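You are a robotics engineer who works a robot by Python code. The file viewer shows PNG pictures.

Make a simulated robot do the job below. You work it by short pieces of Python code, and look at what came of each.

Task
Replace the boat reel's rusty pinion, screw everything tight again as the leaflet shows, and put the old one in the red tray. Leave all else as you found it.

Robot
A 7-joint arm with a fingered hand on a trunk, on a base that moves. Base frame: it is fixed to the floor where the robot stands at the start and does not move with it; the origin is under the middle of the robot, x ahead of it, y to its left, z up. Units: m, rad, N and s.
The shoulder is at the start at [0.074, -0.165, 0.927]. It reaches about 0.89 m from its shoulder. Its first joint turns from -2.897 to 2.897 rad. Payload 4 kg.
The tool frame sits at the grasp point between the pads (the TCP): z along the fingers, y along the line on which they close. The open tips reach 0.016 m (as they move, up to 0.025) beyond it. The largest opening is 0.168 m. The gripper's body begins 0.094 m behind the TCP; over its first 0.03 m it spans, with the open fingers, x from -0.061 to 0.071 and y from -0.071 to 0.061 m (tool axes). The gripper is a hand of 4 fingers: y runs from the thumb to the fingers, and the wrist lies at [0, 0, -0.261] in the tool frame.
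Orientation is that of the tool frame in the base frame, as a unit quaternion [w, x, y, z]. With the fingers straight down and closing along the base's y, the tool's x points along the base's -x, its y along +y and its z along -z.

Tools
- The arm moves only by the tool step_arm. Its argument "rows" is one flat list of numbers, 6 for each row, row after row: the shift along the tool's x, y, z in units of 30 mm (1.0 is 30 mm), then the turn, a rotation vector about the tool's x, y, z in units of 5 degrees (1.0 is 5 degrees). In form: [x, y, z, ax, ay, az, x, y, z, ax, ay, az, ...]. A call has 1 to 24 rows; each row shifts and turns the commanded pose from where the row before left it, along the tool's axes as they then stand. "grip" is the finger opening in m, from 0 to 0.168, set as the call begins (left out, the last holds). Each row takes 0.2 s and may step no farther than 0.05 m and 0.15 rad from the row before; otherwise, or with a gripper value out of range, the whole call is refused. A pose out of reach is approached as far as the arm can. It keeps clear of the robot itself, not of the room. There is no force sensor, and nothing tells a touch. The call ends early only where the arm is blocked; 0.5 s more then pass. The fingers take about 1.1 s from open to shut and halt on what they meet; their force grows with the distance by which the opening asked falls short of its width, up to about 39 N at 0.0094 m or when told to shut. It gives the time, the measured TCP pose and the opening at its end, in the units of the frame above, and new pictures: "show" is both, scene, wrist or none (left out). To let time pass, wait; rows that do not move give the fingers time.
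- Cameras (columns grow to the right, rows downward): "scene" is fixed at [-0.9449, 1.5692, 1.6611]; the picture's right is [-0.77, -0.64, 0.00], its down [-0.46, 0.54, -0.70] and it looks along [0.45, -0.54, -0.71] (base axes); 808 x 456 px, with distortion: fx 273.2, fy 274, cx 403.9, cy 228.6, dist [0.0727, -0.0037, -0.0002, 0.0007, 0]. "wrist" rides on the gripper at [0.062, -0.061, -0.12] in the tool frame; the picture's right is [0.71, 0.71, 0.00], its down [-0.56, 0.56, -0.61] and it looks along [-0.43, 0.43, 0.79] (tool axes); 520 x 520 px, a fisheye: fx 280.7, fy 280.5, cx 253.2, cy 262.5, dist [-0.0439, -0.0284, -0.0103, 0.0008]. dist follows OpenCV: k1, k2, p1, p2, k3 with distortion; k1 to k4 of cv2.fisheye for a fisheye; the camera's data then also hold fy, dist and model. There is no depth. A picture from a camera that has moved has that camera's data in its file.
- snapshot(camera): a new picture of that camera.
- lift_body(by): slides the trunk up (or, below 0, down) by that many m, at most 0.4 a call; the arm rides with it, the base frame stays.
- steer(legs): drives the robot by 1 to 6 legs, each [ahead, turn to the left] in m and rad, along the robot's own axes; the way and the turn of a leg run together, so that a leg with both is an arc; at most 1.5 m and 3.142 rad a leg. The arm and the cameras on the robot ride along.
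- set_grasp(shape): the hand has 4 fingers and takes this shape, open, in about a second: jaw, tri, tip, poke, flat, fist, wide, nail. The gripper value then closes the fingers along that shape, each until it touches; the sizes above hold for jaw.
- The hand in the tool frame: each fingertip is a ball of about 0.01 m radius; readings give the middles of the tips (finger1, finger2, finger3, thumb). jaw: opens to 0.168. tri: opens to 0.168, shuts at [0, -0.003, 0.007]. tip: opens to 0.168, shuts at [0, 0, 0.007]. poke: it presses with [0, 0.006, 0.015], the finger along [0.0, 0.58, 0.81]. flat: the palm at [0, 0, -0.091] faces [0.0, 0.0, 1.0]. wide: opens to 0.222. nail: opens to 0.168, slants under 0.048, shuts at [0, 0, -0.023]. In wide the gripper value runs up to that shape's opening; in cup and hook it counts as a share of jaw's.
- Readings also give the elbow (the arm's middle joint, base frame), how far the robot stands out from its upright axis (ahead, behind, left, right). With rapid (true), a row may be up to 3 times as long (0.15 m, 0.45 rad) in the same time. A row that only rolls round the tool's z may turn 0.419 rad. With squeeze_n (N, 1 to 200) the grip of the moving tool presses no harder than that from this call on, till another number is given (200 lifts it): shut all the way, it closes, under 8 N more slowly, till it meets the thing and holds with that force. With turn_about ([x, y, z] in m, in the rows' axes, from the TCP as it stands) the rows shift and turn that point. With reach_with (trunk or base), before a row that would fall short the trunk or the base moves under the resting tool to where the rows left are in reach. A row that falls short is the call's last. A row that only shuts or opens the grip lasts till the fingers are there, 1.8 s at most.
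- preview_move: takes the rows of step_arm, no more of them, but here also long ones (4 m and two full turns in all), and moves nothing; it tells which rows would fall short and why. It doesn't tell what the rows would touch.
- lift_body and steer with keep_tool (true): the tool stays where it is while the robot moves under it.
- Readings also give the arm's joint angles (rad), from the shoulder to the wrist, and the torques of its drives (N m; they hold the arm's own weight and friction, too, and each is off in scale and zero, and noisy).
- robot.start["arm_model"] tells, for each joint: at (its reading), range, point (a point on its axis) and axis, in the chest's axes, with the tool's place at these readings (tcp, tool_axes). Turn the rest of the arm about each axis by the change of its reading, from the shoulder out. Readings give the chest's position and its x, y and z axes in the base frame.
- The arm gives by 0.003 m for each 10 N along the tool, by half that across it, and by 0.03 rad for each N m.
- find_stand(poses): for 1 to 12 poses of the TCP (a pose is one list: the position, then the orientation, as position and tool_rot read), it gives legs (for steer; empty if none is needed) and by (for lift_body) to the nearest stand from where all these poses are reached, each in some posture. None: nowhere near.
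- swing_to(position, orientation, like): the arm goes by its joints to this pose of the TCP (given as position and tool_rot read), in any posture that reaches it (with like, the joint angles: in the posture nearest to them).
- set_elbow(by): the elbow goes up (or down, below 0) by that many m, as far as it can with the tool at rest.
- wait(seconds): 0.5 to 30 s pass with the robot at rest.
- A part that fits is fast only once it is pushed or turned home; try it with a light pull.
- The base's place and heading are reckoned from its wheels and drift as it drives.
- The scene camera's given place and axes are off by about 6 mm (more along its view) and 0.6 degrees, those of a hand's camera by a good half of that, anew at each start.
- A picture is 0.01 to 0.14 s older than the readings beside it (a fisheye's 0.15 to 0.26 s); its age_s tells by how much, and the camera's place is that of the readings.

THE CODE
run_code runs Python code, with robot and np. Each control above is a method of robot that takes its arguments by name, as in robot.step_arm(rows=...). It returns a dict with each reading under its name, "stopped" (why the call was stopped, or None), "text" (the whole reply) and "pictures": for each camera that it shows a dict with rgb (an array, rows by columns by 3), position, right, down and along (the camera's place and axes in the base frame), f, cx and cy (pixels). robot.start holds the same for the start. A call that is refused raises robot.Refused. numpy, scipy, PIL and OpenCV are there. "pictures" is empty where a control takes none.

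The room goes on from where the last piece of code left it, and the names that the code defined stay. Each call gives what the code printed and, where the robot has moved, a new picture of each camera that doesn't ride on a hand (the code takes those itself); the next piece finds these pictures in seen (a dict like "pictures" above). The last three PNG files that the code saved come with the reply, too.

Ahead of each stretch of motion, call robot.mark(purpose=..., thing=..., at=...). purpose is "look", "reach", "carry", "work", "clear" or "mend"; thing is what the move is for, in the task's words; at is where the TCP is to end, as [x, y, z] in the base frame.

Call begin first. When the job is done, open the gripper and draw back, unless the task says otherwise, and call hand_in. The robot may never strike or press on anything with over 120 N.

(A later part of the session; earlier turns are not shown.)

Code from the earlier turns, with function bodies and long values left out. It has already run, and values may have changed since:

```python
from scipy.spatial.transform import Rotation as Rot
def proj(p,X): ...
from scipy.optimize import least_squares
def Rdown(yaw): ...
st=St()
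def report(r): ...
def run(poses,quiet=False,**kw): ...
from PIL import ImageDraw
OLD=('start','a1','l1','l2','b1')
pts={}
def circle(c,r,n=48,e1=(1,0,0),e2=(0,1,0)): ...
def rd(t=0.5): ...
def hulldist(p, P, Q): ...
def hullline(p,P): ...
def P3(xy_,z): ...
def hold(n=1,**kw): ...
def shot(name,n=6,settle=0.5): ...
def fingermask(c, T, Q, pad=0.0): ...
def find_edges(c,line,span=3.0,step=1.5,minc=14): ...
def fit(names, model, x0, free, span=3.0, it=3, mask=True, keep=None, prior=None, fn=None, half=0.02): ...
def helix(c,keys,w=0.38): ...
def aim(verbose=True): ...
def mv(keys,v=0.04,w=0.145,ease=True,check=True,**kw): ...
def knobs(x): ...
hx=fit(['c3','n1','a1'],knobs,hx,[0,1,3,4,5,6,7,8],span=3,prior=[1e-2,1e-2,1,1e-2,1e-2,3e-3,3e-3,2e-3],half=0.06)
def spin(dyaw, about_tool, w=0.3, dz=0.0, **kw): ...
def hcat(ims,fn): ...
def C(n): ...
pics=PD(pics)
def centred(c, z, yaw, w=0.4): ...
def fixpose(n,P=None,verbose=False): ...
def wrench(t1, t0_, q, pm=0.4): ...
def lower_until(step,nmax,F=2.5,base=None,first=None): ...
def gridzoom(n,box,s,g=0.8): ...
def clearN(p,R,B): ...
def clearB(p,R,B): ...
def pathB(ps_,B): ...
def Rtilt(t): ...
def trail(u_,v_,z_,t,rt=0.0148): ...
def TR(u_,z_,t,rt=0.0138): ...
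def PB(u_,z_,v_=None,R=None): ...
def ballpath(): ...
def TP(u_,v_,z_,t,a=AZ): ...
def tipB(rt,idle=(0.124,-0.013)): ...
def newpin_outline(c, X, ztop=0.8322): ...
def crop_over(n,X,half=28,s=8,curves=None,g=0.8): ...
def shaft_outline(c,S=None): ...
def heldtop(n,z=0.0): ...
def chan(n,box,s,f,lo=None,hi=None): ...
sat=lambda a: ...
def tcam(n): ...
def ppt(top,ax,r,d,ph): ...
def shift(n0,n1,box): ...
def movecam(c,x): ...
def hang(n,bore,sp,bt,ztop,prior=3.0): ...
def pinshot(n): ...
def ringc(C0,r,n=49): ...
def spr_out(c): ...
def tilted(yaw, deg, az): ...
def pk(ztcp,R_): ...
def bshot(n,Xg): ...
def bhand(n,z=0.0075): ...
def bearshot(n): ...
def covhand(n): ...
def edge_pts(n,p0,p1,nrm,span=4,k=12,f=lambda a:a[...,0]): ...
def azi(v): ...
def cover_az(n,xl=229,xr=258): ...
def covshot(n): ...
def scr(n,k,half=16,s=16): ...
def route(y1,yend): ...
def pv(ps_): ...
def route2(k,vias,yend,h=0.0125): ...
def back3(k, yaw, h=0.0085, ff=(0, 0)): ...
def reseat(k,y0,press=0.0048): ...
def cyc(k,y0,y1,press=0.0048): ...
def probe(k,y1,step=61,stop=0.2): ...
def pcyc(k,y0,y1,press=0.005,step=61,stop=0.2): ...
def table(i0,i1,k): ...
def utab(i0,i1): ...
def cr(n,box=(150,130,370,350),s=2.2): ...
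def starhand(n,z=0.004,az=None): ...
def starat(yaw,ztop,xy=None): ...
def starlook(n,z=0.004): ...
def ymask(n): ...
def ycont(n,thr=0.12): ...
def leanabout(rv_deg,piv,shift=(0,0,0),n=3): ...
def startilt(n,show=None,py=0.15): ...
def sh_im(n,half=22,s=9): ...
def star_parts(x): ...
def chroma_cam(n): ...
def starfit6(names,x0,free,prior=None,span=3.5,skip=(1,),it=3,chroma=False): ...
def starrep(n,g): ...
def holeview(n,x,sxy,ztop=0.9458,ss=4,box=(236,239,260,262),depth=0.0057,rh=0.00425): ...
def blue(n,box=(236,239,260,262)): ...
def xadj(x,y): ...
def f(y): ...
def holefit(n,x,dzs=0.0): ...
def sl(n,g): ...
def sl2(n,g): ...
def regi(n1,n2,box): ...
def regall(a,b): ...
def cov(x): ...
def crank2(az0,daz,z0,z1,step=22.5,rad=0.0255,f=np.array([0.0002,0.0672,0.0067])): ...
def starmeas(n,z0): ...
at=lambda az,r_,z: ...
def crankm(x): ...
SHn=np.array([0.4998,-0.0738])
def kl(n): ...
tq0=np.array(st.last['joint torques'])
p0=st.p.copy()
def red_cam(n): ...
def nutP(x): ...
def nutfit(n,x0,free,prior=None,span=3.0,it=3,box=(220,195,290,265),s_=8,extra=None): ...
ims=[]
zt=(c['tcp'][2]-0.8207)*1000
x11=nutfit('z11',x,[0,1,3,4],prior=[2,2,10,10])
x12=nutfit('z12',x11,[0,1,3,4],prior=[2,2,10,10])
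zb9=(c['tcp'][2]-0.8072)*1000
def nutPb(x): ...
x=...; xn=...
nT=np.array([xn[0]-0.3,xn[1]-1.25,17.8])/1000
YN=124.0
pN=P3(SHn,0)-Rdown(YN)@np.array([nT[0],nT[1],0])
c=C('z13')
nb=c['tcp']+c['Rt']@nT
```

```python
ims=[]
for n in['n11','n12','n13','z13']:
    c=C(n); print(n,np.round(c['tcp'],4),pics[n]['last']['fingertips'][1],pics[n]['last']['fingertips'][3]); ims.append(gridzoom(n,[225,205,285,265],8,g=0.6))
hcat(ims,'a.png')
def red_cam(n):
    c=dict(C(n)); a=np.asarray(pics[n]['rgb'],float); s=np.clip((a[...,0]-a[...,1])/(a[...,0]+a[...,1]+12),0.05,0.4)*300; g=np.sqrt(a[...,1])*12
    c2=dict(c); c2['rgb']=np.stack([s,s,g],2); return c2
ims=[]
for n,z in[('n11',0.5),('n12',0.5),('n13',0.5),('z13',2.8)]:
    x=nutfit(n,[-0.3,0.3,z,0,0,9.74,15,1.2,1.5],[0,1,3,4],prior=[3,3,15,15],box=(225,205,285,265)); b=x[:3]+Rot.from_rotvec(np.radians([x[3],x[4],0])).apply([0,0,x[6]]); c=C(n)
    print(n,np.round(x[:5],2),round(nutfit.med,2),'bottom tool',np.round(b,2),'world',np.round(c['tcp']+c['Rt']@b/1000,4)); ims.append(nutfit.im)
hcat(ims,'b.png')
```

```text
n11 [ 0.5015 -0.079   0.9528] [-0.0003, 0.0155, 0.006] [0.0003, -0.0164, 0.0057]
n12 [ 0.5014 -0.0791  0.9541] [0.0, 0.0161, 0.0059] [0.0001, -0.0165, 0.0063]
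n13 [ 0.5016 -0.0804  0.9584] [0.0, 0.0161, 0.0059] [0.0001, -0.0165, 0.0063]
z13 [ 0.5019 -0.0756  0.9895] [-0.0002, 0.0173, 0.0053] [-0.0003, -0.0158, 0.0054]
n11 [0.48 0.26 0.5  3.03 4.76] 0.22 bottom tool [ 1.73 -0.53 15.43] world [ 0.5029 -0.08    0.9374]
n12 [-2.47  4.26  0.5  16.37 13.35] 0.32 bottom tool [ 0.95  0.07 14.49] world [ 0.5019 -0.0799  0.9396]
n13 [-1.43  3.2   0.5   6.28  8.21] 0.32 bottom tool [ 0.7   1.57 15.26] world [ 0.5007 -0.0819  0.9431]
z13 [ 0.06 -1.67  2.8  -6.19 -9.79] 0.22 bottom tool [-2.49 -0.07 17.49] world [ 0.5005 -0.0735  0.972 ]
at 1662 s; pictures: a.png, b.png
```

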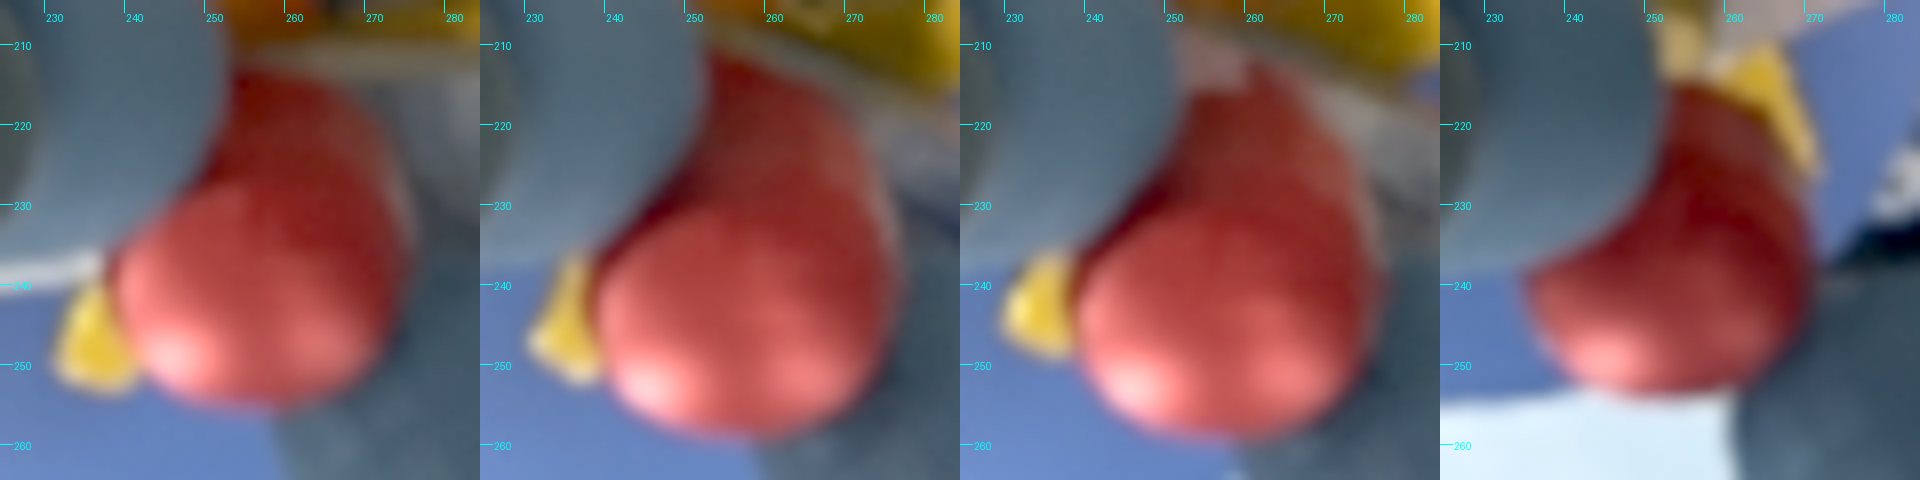

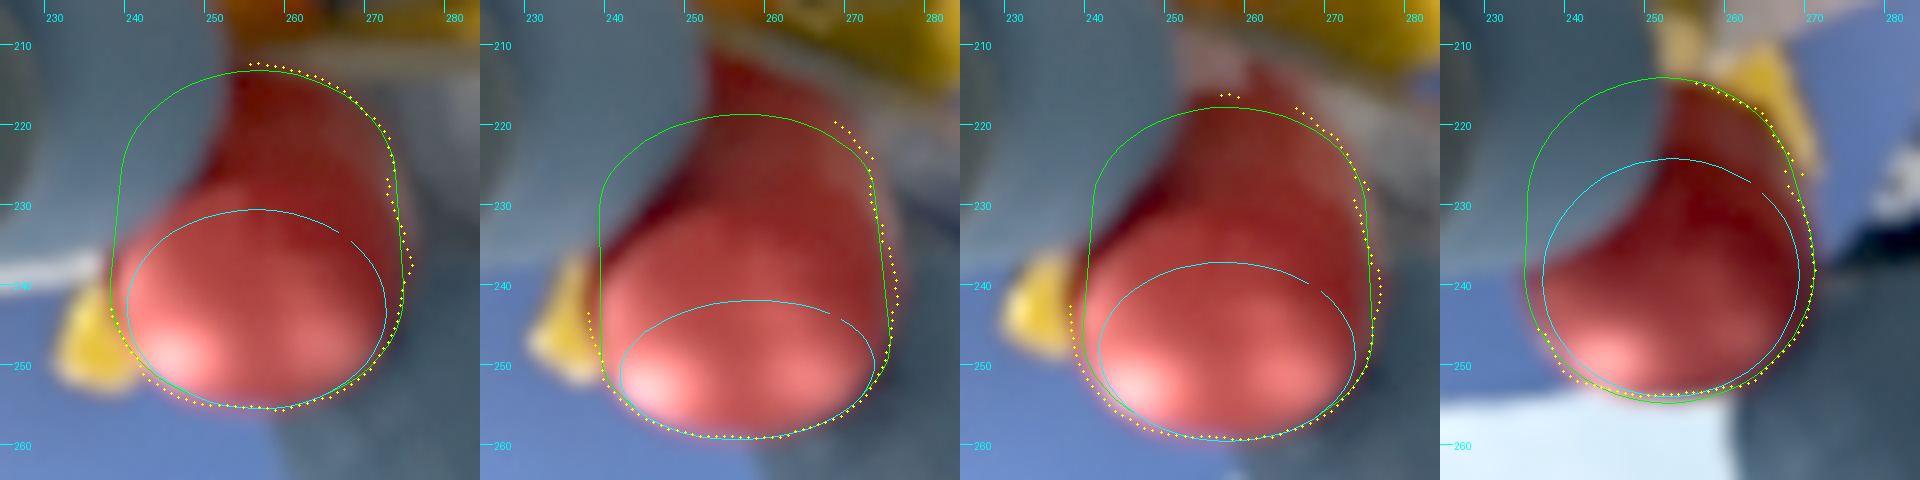

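```python
nT=np.array([-0.002,0.0002,0.0178])
c=C('z13'); nb=c['tcp']+c['Rt']@nT; d=np.r_[SHn-nb[:2],0.9475-nb[2]]; print(d)
aim(True); p0=st.p.copy()
r=run([(p0+np.r_[d[:2]*min(1,2*s),d[2]*s],st.R) for s in(0.12,0.32,0.52,0.7,0.85,0.95,1.0)])
def nl(n):
    shot(n); fixpose(n,verbose=True); c=C(n); nb=c['tcp']+c['Rt']@nT; r=st.last
    print('tcp',c['tcp'],'cmd',st.p,'nut bottom',nb,'shaft-nut',np.round((SHn-nb[:2])*1000,1),wrench(r['joint torques'],tq0,r['joint angles'],pm=0.15)[0],r['fingertips'][1],r['fingertips'][3])
    hcat([crop_over(n,nb,half=36,s=9,curves=lambda c:[ringc(P3(SHn,0.9458),0.0035),ringc(P3(SHn,0.9345),0.004),ringc(nb,0.0095)]),gridzoom(n,[217,191,289,263],9,g=0.7),crop_over(n,nb,half=108,s=3)],'a.png')
rd(0.5); tq0=np.array(st.last['joint torques']); nl('z14')
```

```text
[-0.0008  0.0003 -0.0242]
  aim-tracked mm [ 0.   0.9 -0.9]
t 1663.4 pos [0.4992, -0.0741, 0.9661] err mm [-0.4  0.7  1.3] rot err deg [-0.16 -0.05  0.05] grip 0.0182 stopped None
z14 ['boltBL', 'boltBR'] [ 0.83 -1.27 -0.42 -0.02  0.    0.01] cost 0.9
tcp [ 0.4998 -0.0756  0.9658] cmd [ 0.4996 -0.0748  0.9648] nut bottom [ 0.4985 -0.0741  0.948 ] shaft-nut [1.3 0.3] [ 0.19 -0.3   0.55 -0.02 -0.03  0.04] [-0.0002, 0.0173, 0.0053] [-0.0003, -0.0158, 0.0054]
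at 1664 s; pictures: scene, a.png
```

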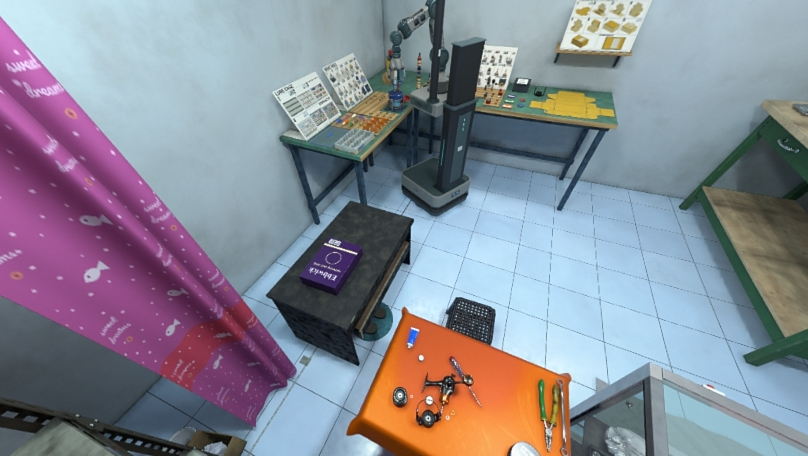

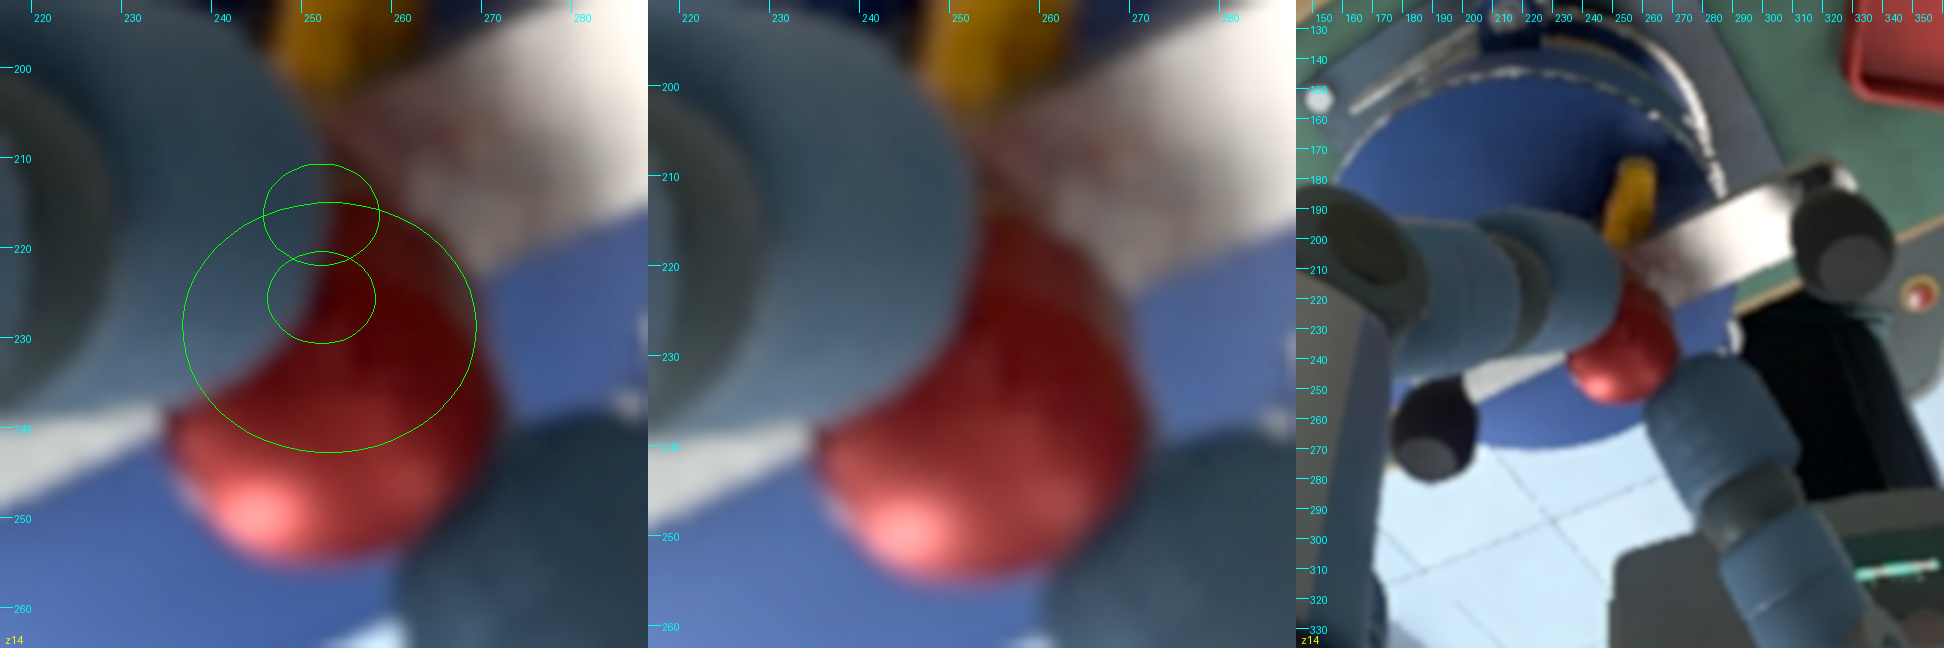

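```python
def kfit(n,az=106,free=[0,1,3],kn=None):
    x0=hx.copy(); x0[:3]=[0.4998,-0.0738,0.9345]; x0[3]=np.radians(az)
    x=fit([n],knobs,x0,free,half=0.07,span=4); print(n,np.round(x[:3],4),round(np.degrees(x[3]),1),round(fit.rms,2)); return x
ims=[]
for n in['z7','z13','z14']: kfit(n); ims.append(fit.ims[0])
hcat(ims,'a.png')
```

```text
z7 [ 0.4994 -0.0737  0.9345] 107.2 0.51
z13 [ 0.4979 -0.0742  0.9345] 107.8 0.41
z14 [ 0.4984 -0.0742  0.9345] 108.5 0.51
at 1664 s; pictures: a.png
```

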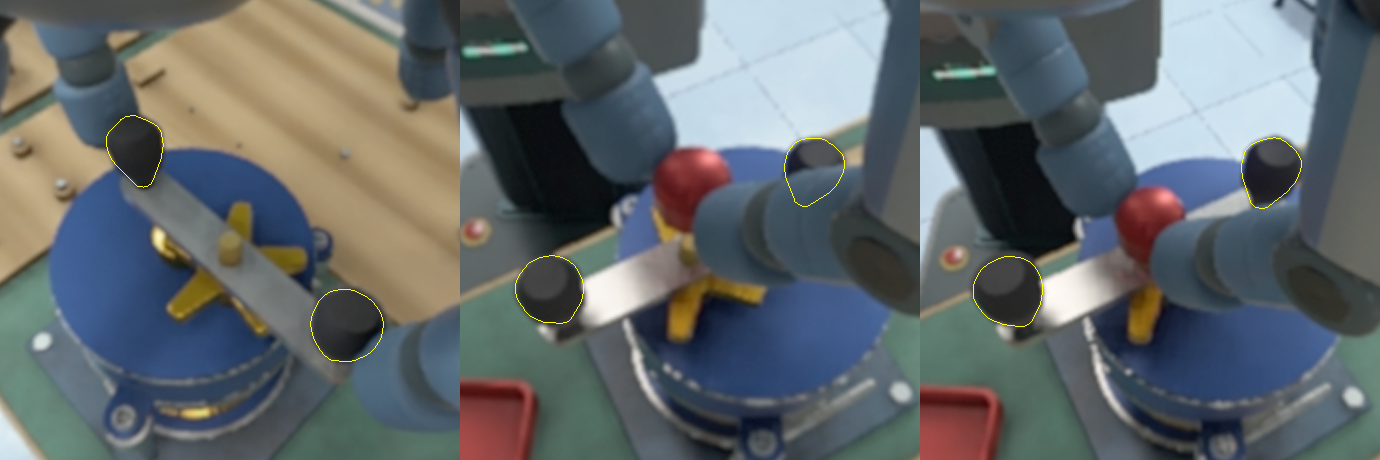

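```python
p0=st.p.copy()
r=run([(p0+[0.0006,0.0001,-0.0003],st.R),(p0+[0.0011,0.0002,-0.0007],st.R),(p0+[0.0011,0.0002,-0.0012],st.R)])
nl('z15'); kfit('z15');
```

```text
t 1665.3 pos [0.5009, -0.0729, 0.9624] err mm [ 0.2  1.7 -1.2] rot err deg [-0.16 -0.05  0.05] grip 0.0182 stopped None
z15 ['boltBL', 'boltBR'] [-0.73 -1.8   0.35  0.    0.    0.01] cost 0.9
tcp [ 0.4999 -0.075   0.963 ] cmd [ 0.5007 -0.0746  0.9636] nut bottom [ 0.4987 -0.0735  0.9451] shaft-nut [ 1.1 -0.3] [-0.42 -0.18 -0.08  0.02  0.03  0.01] [-0.0002, 0.0173, 0.0053] [-0.0003, -0.0158, 0.0054]
z15 [ 0.4979 -0.0741  0.9345] 107.9 0.52
at 1666 s; pictures: scene, a.png
```

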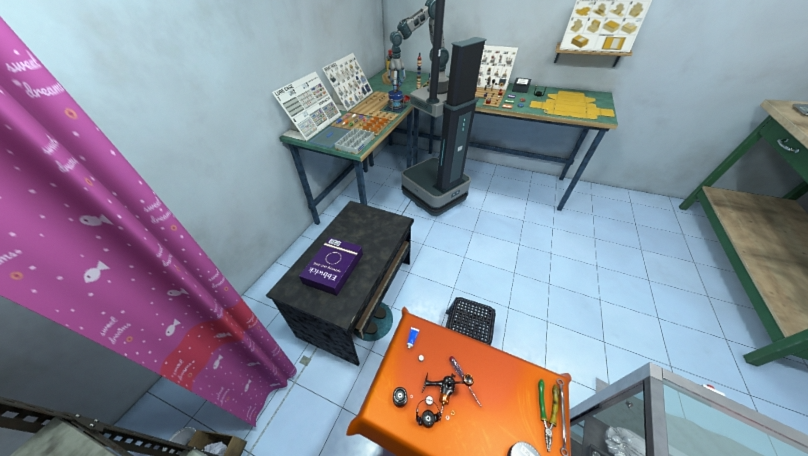

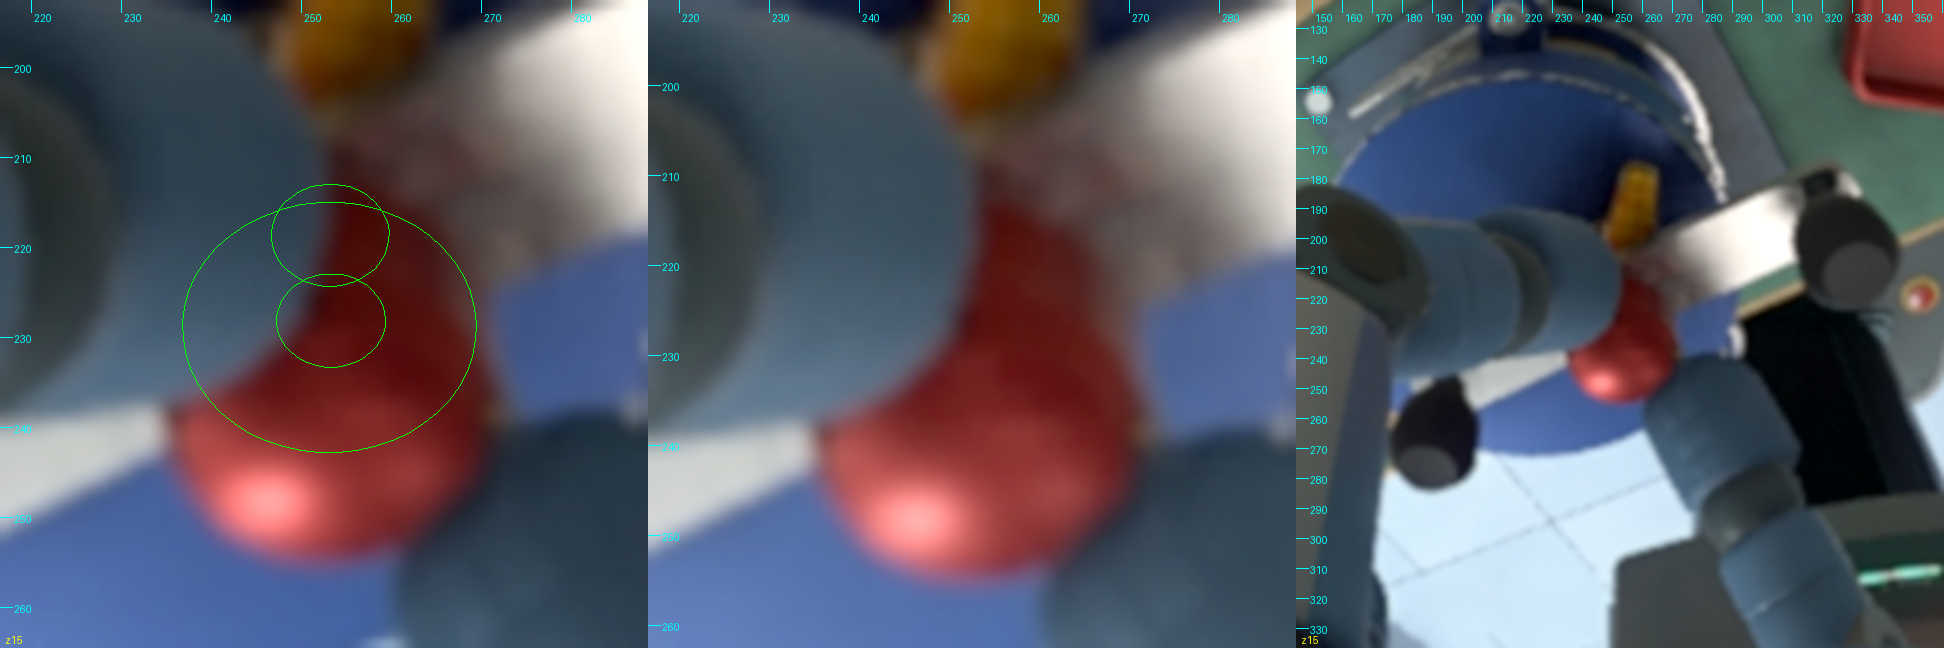

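```python
def hl(n):
    a=np.asarray(pics[n]['rgb'],float); g=a[240:256,238:256,1]-0.0*a[240:256,238:256,2]; m=(a[240:256,238:256,0]>a[240:256,238:256,2]+30); g=g*m
    w=np.clip(g-0.75*g.max(),0,None); v,u=np.mgrid[240:256,238:256]; return np.round([(w*u).sum()/w.sum(),(w*v).sum()/w.sum()],2)
p0=st.p.copy()
r=run([(p0+[0.0002,-0.0002,-0.0005],st.R),(p0+[0.0002,-0.0003,-0.001],st.R),(p0+[0.0002,-0.0003,-0.0015],st.R)])
nl('z16'); kfit('z16'); print([hl(n) for n in['z13','z14','z15','z16']])
```

```text
t 1666.5 pos [0.5005, -0.0748, 0.9613] err mm [-0.4  0.1 -0.8] rot err deg [-0.16 -0.05  0.05] grip 0.0182 stopped None
z16 ['boltBL', 'boltBR'] [ 0.92 -0.96  0.07 -0.   -0.    0.01] cost 0.3
tcp [ 0.5009 -0.0759  0.962 ] cmd [ 0.5009 -0.0749  0.9621] nut bottom [ 0.4996 -0.0744  0.9441] shaft-nut [0.2 0.6] [ 0.06 -0.34 -0.03  0.   -0.04  0.04] [-0.0002, 0.0173, 0.0053] [-0.0003, -0.0158, 0.0054]
z16 [ 0.498  -0.0741  0.9345] 108.0 0.67
[array([244.92, 250.98]), array([244.93, 249.9 ]), array([246.29, 248.37]), array([244.76, 249.87])]
at 1667 s; pictures: scene, a.png
```

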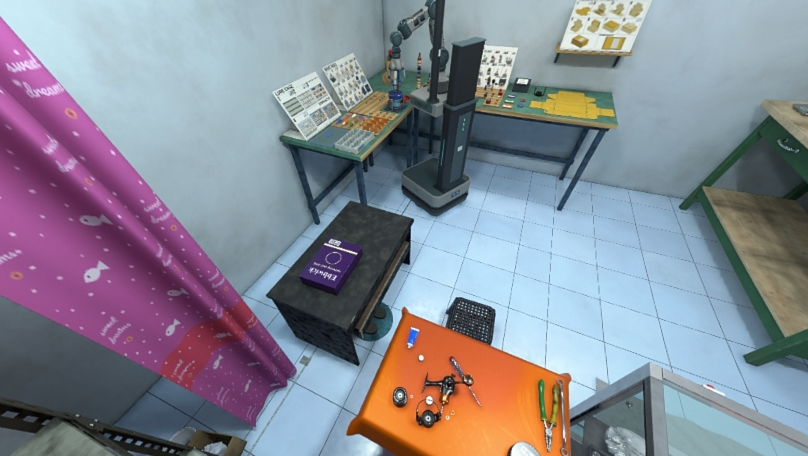

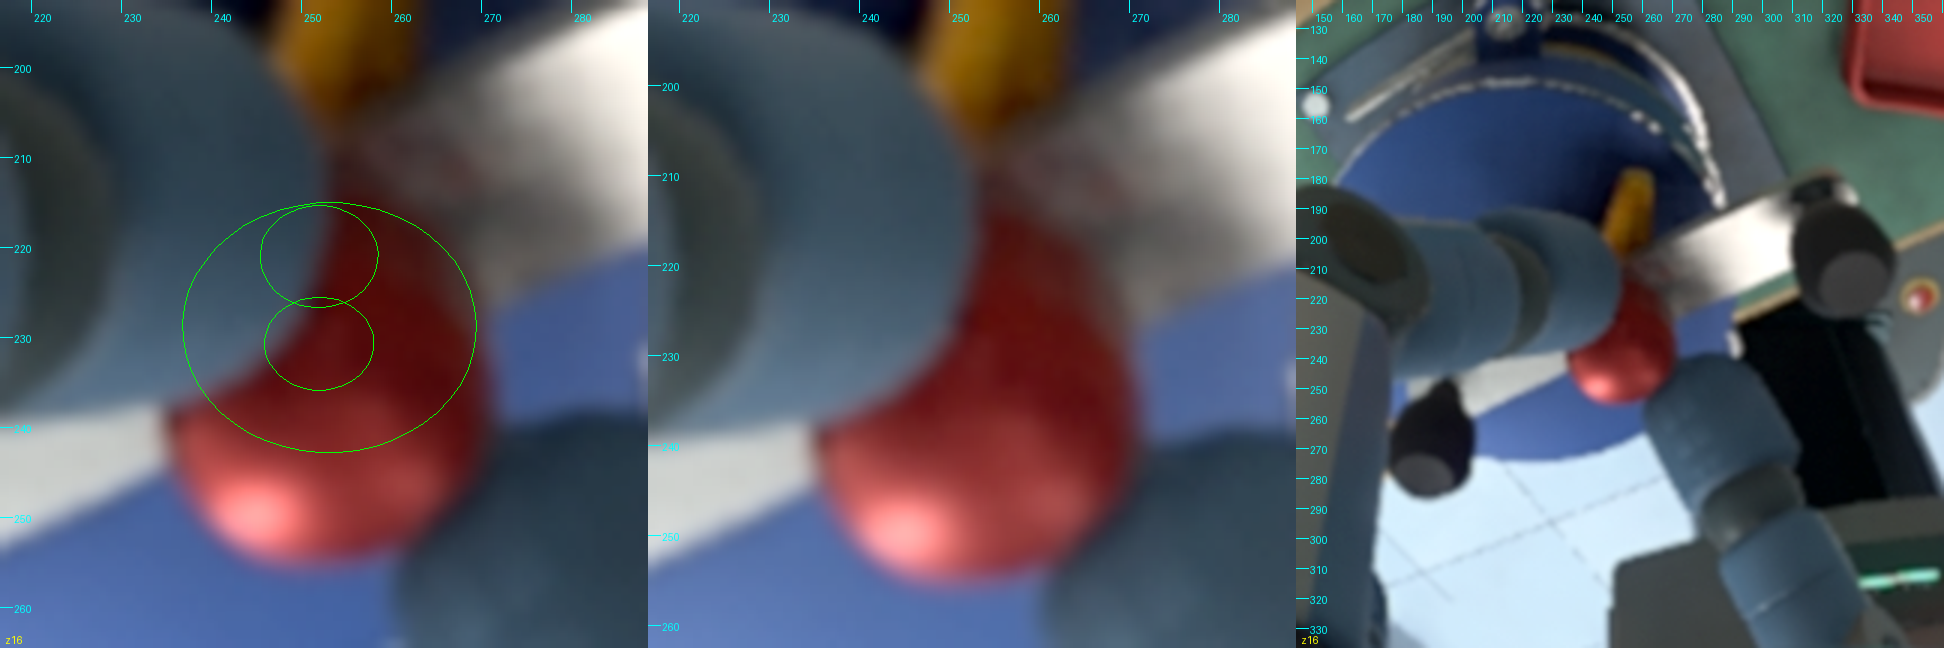

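```python
lower_until(0.001,6,F=2.5,base=tq0,first=0.003)
nl('z17'); print(hl('z17'))
```

```text
z cmd 0.9591 meas 0.9597 [ 0.68 -0.47 -0.82  0.12 -0.03  0.03]
  z cmd 0.9581 meas 0.9588 [ 0.57  0.22 -2.35 -0.05  0.    0.04]
  z cmd 0.9571 meas 0.9585 [ 0.37  0.47 -3.77 -0.04  0.02  0.01]
z17 ['boltBL', 'boltBR'] [ 0.3  -2.16  0.04 -0.01 -0.    0.02] cost 0.8
tcp [ 0.501  -0.0757  0.9581] cmd [ 0.5009 -0.0749  0.9571] nut bottom [ 0.4997 -0.0742  0.9403] shaft-nut [0.1 0.4] [ 0.19  0.24 -3.19 -0.05 -0.03  0.05] [0.0, 0.0172, 0.0064] [-0.0003, -0.0158, 0.0054]
[245.39 250.84]
at 1669 s; pictures: scene, a.png
```

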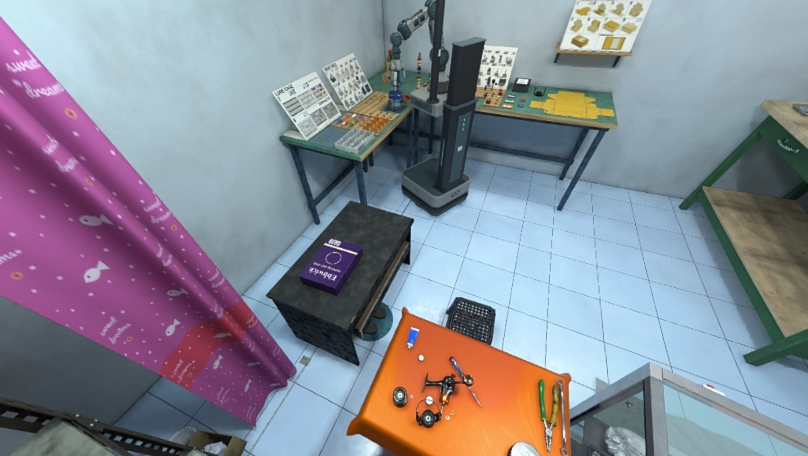

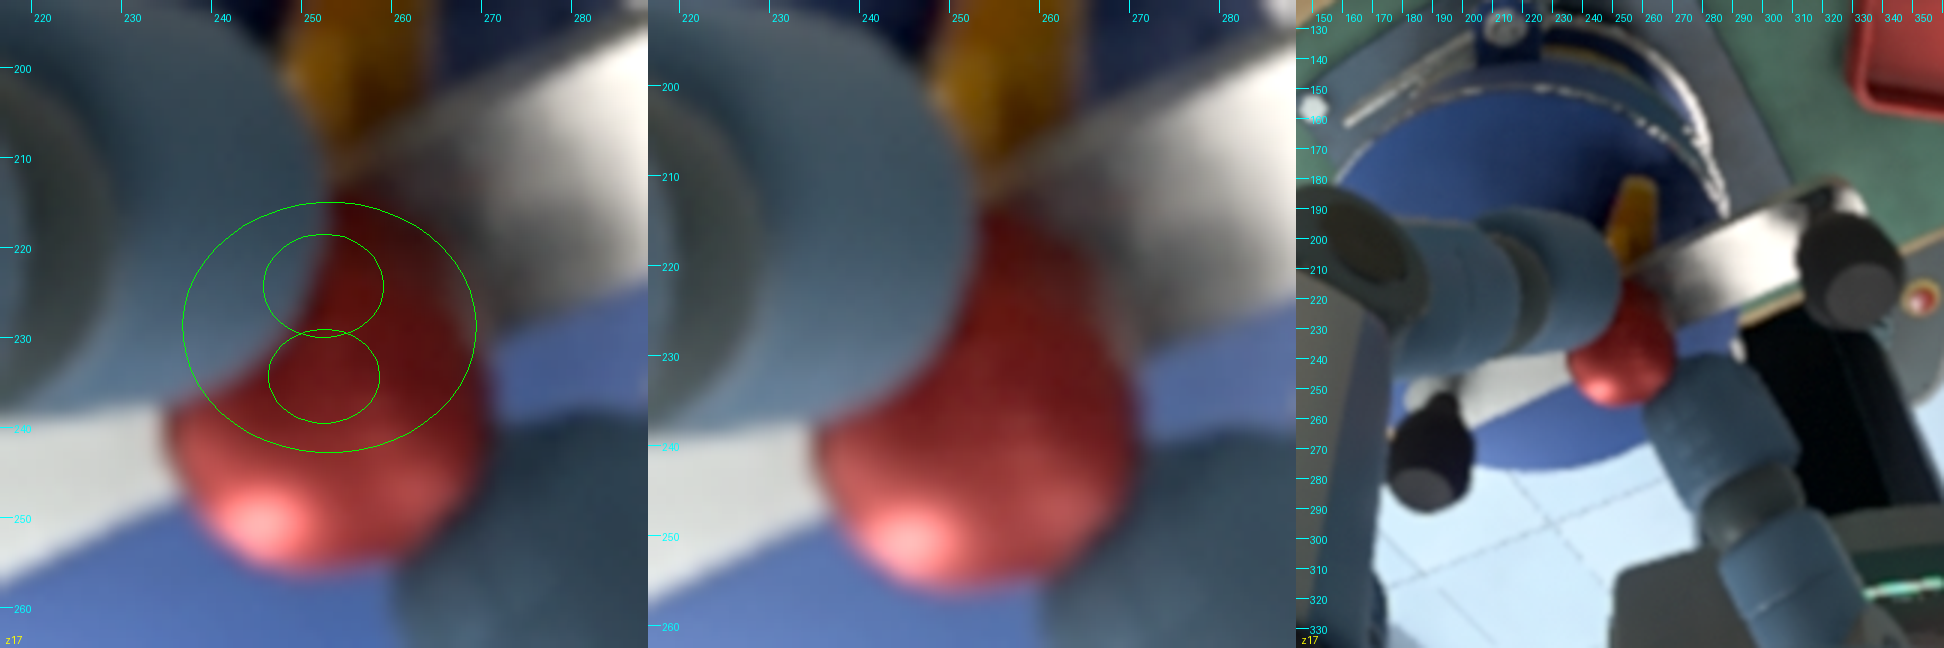

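```python
robot.mark(purpose='work',thing='red nut',at=[0.4998,-0.0738,0.956])
PIVN=[-0.0018,0.0003,0.01]
r=spin(-60,PIVN,w=0.145,dz=-0.0004); print(st.yaw,r['position'],r['joint torques'],r['fingertips'][1],r['fingertips'][3])
if abs(r['joint torques'][6])<0.25:
    r=spin(-187,PIVN,w=0.25); print(st.yaw,r['position'],r['joint torques'],r['fingertips'][1],r['fingertips'][3],r['joint angles'])
def nutlook(n,az=106):
    shot(n); fixpose(n,verbose=True); c=C(n); print('tcp',c['tcp'],'cmd',st.p,st.last['joint torques'])
    hcat([crop_over(n,P3(SHn,0.945),half=36,s=9,curves=lambda c:[ringc(P3(SHn,0.9345),0.0095),ringc(P3(SHn,0.9495),0.0087)]),crop_over(n,P3(SHn,0.945),half=108,s=3)],'a.png')
nutlook('z18')
```

```text
63.999999999999986 [0.4975, -0.0754, 0.9569] [-0.5, 0.84, -13.54, -5.79, 0.07, -0.35, -0.02] [0.0001, 0.0186, 0.0065] [-0.0003, -0.0158, 0.0054]
-123.00000000000001 [0.5008, -0.0712, 0.957] [1.57, 0.65, -14.7, -4.58, 0.35, 0.13, 0.0] [-0.0001, 0.0174, 0.0057] [-0.0004, -0.0165, 0.0062] [0.923, -2.073, 0.241, 1.934, -0.005, 0.969, 1.548]
z18 ['boltBL', 'boltFL'] [ 0.36 -0.65  0.27  0.    0.   -0.03] cost 0.6
tcp [ 0.5008 -0.0719  0.9573] cmd [ 0.5004 -0.0719  0.9567] [0.99, 1.12, -14.45, -4.78, 0.37, 0.23, -0.01]
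at 1675 s; pictures: scene, a.png
```

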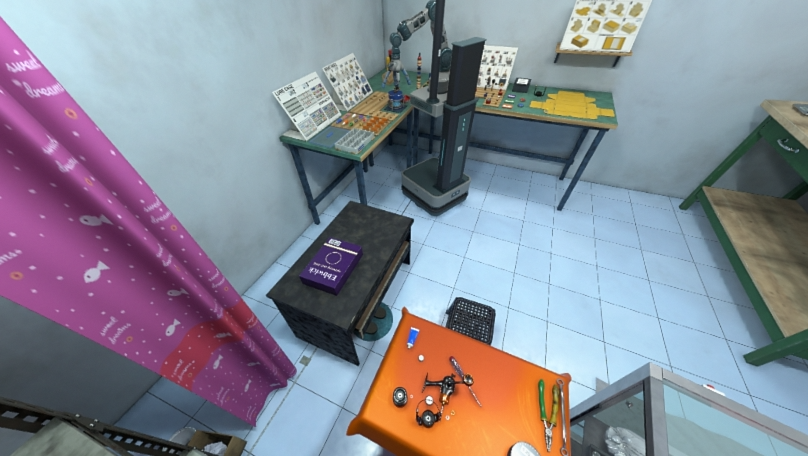

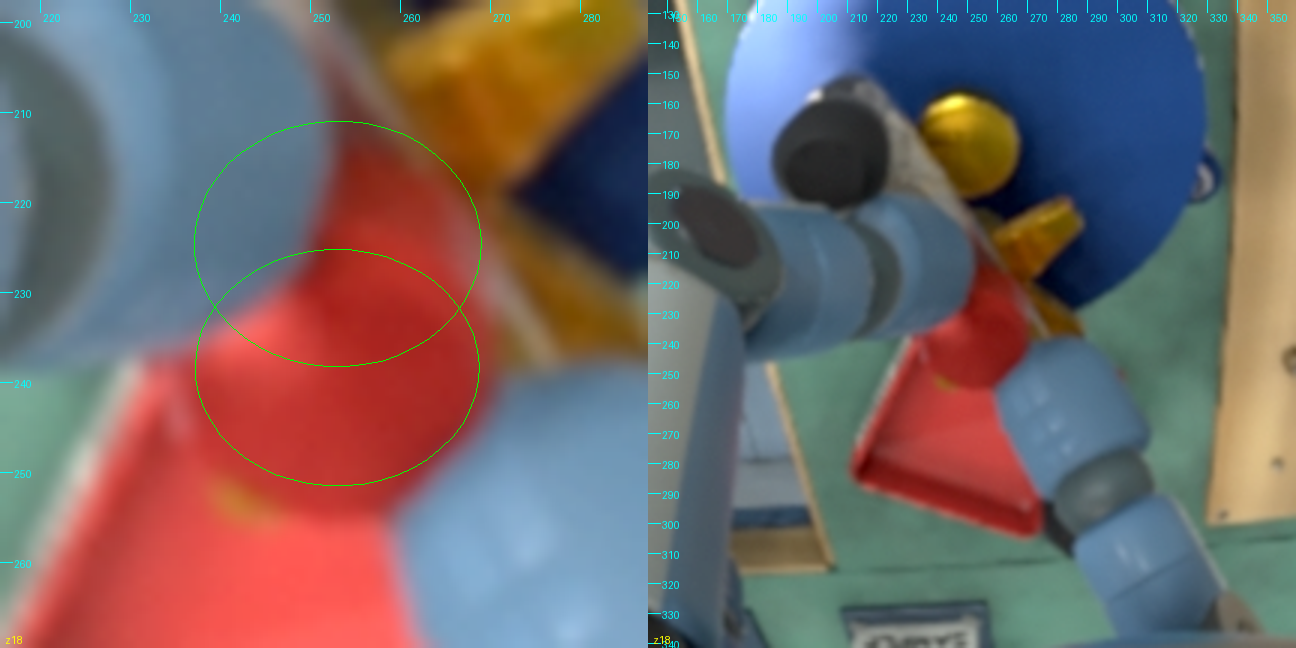

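```python
base=np.array(st.last['joint torques']); aim(True); p0=st.p.copy()
r=run([(p0+[0,0,0.0013],st.R),(p0+[0,0,0.0026],st.R)]); print(wrench(r['joint torques'],base,r['joint angles'],pm=0.15)[0],r['fingertips'])
nutlook('z19'); print(wrench(st.last['joint torques'],base,r['joint angles'],pm=0.15)[0]); print('nut',regi('z18','z19',[240,240,258,258]),'cap',regi('z18','z19',[236,152,270,190]))
```

```text
aim-tracked mm [0.  0.9 0. ]
t 1675.5 pos [0.5016, -0.0705, 0.9576] err mm [ 1.2  0.5 -1.7] rot err deg [-0.16  0.3   0.07] grip 0.0188 stopped None
[ 0.44 -1.02  4.93  0.01 -0.03 -0.01] [[0.0969, 0.0003, 0.0045], [-0.0001, 0.0174, 0.0057], [-0.098, 0.0003, 0.0045], [-0.0004, -0.0165, 0.0062]]
z19 ['boltBL', 'boltFL'] [-0.06 -1.69  0.4   0.    0.01 -0.08] cost 3.0
tcp [ 0.5011 -0.0722  0.9583] cmd [ 0.5004 -0.071   0.9593] [0.58, 0.53, -16.99, -5.79, 0.31, 0.17, -0.04]
[-0.66  0.07  5.33  0.03 -0.18  0.03]
nut [ 0.02 -1.31  1.04] cap [-0.01 -0.55  1.02]
at 1676 s; pictures: scene, a.png
```

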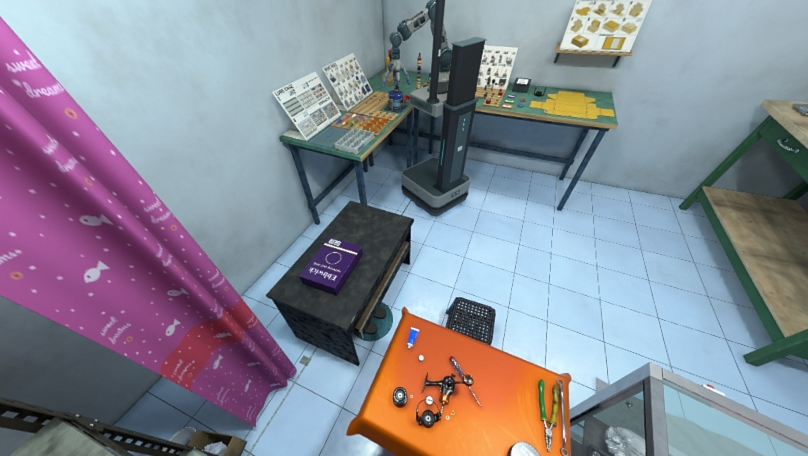

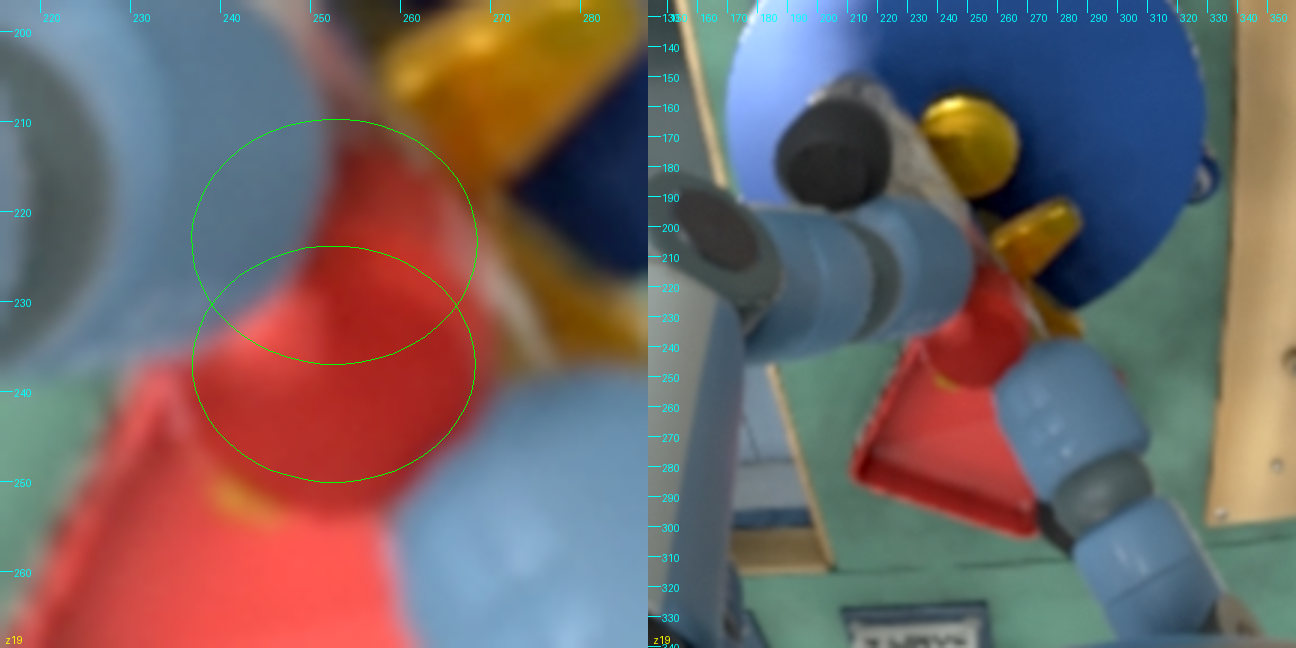

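```python
CN=np.array([0.4997,-0.0738])
def nut_back(y1,z):
    aim(False); y0=st.yaw
    hold(grip=0.038,quiet=True)
    P=helix(CN,[(y0,st.p[2]),(y0,0.970),(y0+8,0.982),(y1-8,0.982),(y1,0.970),(y1,z+0.004),(y1,z)]); r=run(P,quiet=True); st.yaw=y1; return r
def nut_grip(sq=12):
    r=hold(grip=0.0,squeeze_n=sq,quiet=True); r=hold(quiet=True); return r
def nut_turn(y1,w=0.3):
    r=run(centred(CN,st.p[2],y1,w=w),quiet=True); st.yaw=y1
    print('yaw',y1,r['position'],'tq7',r['joint torques'][6],r['fingertips'][1],r['fingertips'][3],'q7',r['joint angles'][6],r['stopped']); return r
r=nut_back(126,0.9552); report(r)
nutlook('z20'); kfit('z20',119); print(st.last['fingertips'])
```

```text
t 1681.2 pos [0.5006, -0.0725, 0.9551] err mm [ 0.9  1.3 -0.1] rot err deg [-0.26  0.   -0.  ] grip 0.0397 stopped None
z20 ['boltBL', 'boltBR'] [ 0.5  -1.46  0.17  0.   -0.    0.03] cost 0.8
tcp [ 0.5006 -0.0741  0.9556] cmd [ 0.4997 -0.0738  0.9552] [0.2, 0.25, -12.38, -5.92, -0.05, -0.04, -0.04]
z20 [ 0.4978 -0.0734  0.9345] 118.9 0.57
[[0.1241, -0.0003, -0.0129], [0.0009, 0.0276, 0.0073], [-0.1235, 0.0005, -0.0127], [-0.0001, -0.0295, 0.0058]]
at 1682 s; pictures: scene, a.png
```

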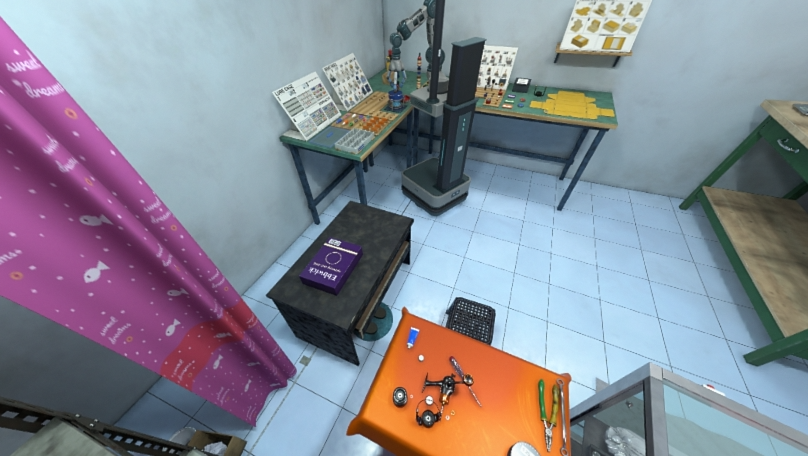

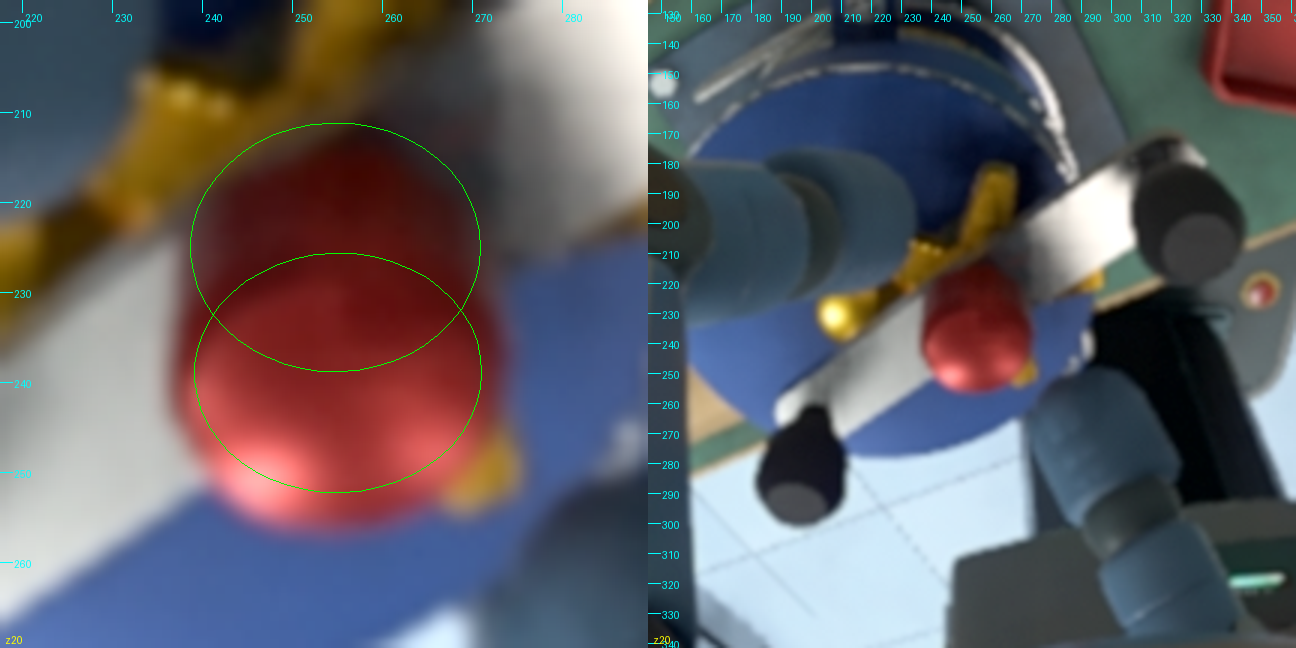

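```python
def nuttop(n,xy=None,z0=0.952):
    c=red_cam(n); xy=SHn if xy is None else xy
    def M(z): return np.concatenate([circle((xy[0],xy[1],z),0.0086),circle((xy[0],xy[1],z-0.0015),0.00974),circle((xy[0],xy[1],z-0.008),0.00974)])
    z=z0
    for sp in(5,2.5,2):
        q=find_edges(c,hullline(c,M(z)),sp,step=1.0,minc=20); m=proj(c,P3(xy,z)); q=q[(q[:,1]>m[1]+7)]
        s=least_squares(lambda y:hulldist(c,M(y[0]),q),[z],loss='cauchy',f_scale=0.4,x_scale=1e-3); z=s.x[0]
    return round(z,4),round(float(np.median(np.abs(s.fun))),2)
print('c3' in OLD,'n1' in OLD, pts['shaft'], hx[:2])
for n in['c3','n0','n1','n5','n7','n8','n9','n10','n11','n12']: print(n,nuttop(n,hx[:2],0.951),end=' ')
print(); print('z17',nuttop('z17',z0=0.954),'z20',nuttop('z20',z0=0.953))
r=nut_grip(12); print(r['fingertips'][1],r['fingertips'][3])
r=nut_turn(-130)
```

```text
False False [ 0.4995 -0.0743  0.9458] [ 0.5015 -0.0797]
c3 (np.float64(0.9478), 0.31) n0 (np.float64(0.949), 0.37) n1 (np.float64(0.9503), 0.53) n5 (np.float64(0.9509), 0.37) n7 (np.float64(0.9502), 0.25) n8 (np.float64(0.9512), 0.53) n9 (np.float64(0.9506), 0.14) n10 (np.float64(0.9533), 0.39) n11 (np.float64(0.9517), 0.31) n12 (np.float64(0.9565), 0.35) 
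z17 (np.float64(0.955), 0.25) z20 (np.float64(0.9536), 0.19)
[-0.0003, 0.0171, 0.0062] [0.0008, -0.016, 0.0058]
yaw -130 [0.4998, -0.0723, 0.955] tq7 0.01 [0.0004, 0.0165, 0.0059] [-0.0004, -0.0167, 0.0063] q7 1.672 None
at 1688 s; pictures: scene
```

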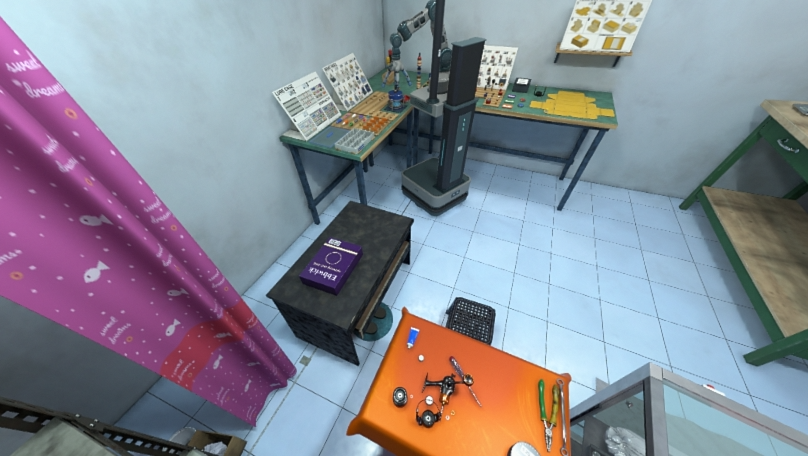

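```python
r=nut_back(126,0.9545); nutlook('z21'); kfit('z21',112); h=nuttop('z21',z0=0.9528); print(h)
if h[0]>0.9515:
    r=nut_grip(12); r=nut_turn(-130)
```

```text
z21 ['boltBL', 'boltBR'] [ 0.79 -0.51  0.16  0.   -0.    0.02] cost 0.4
tcp [ 0.5001 -0.075   0.9545] cmd [ 0.4997 -0.0738  0.9545] [0.17, -0.1, -11.42, -5.71, 0.0, -0.03, 0.01]
z21 [ 0.4972 -0.0735  0.9345] 114.2 0.71
(np.float64(0.9531), 0.25)
yaw -130 [0.4996, -0.0734, 0.9529] tq7 -0.03 [-0.0001, 0.0172, 0.0053] [0.0, -0.017, 0.0071] q7 1.674 None
at 1702 s; pictures: scene, a.png
```

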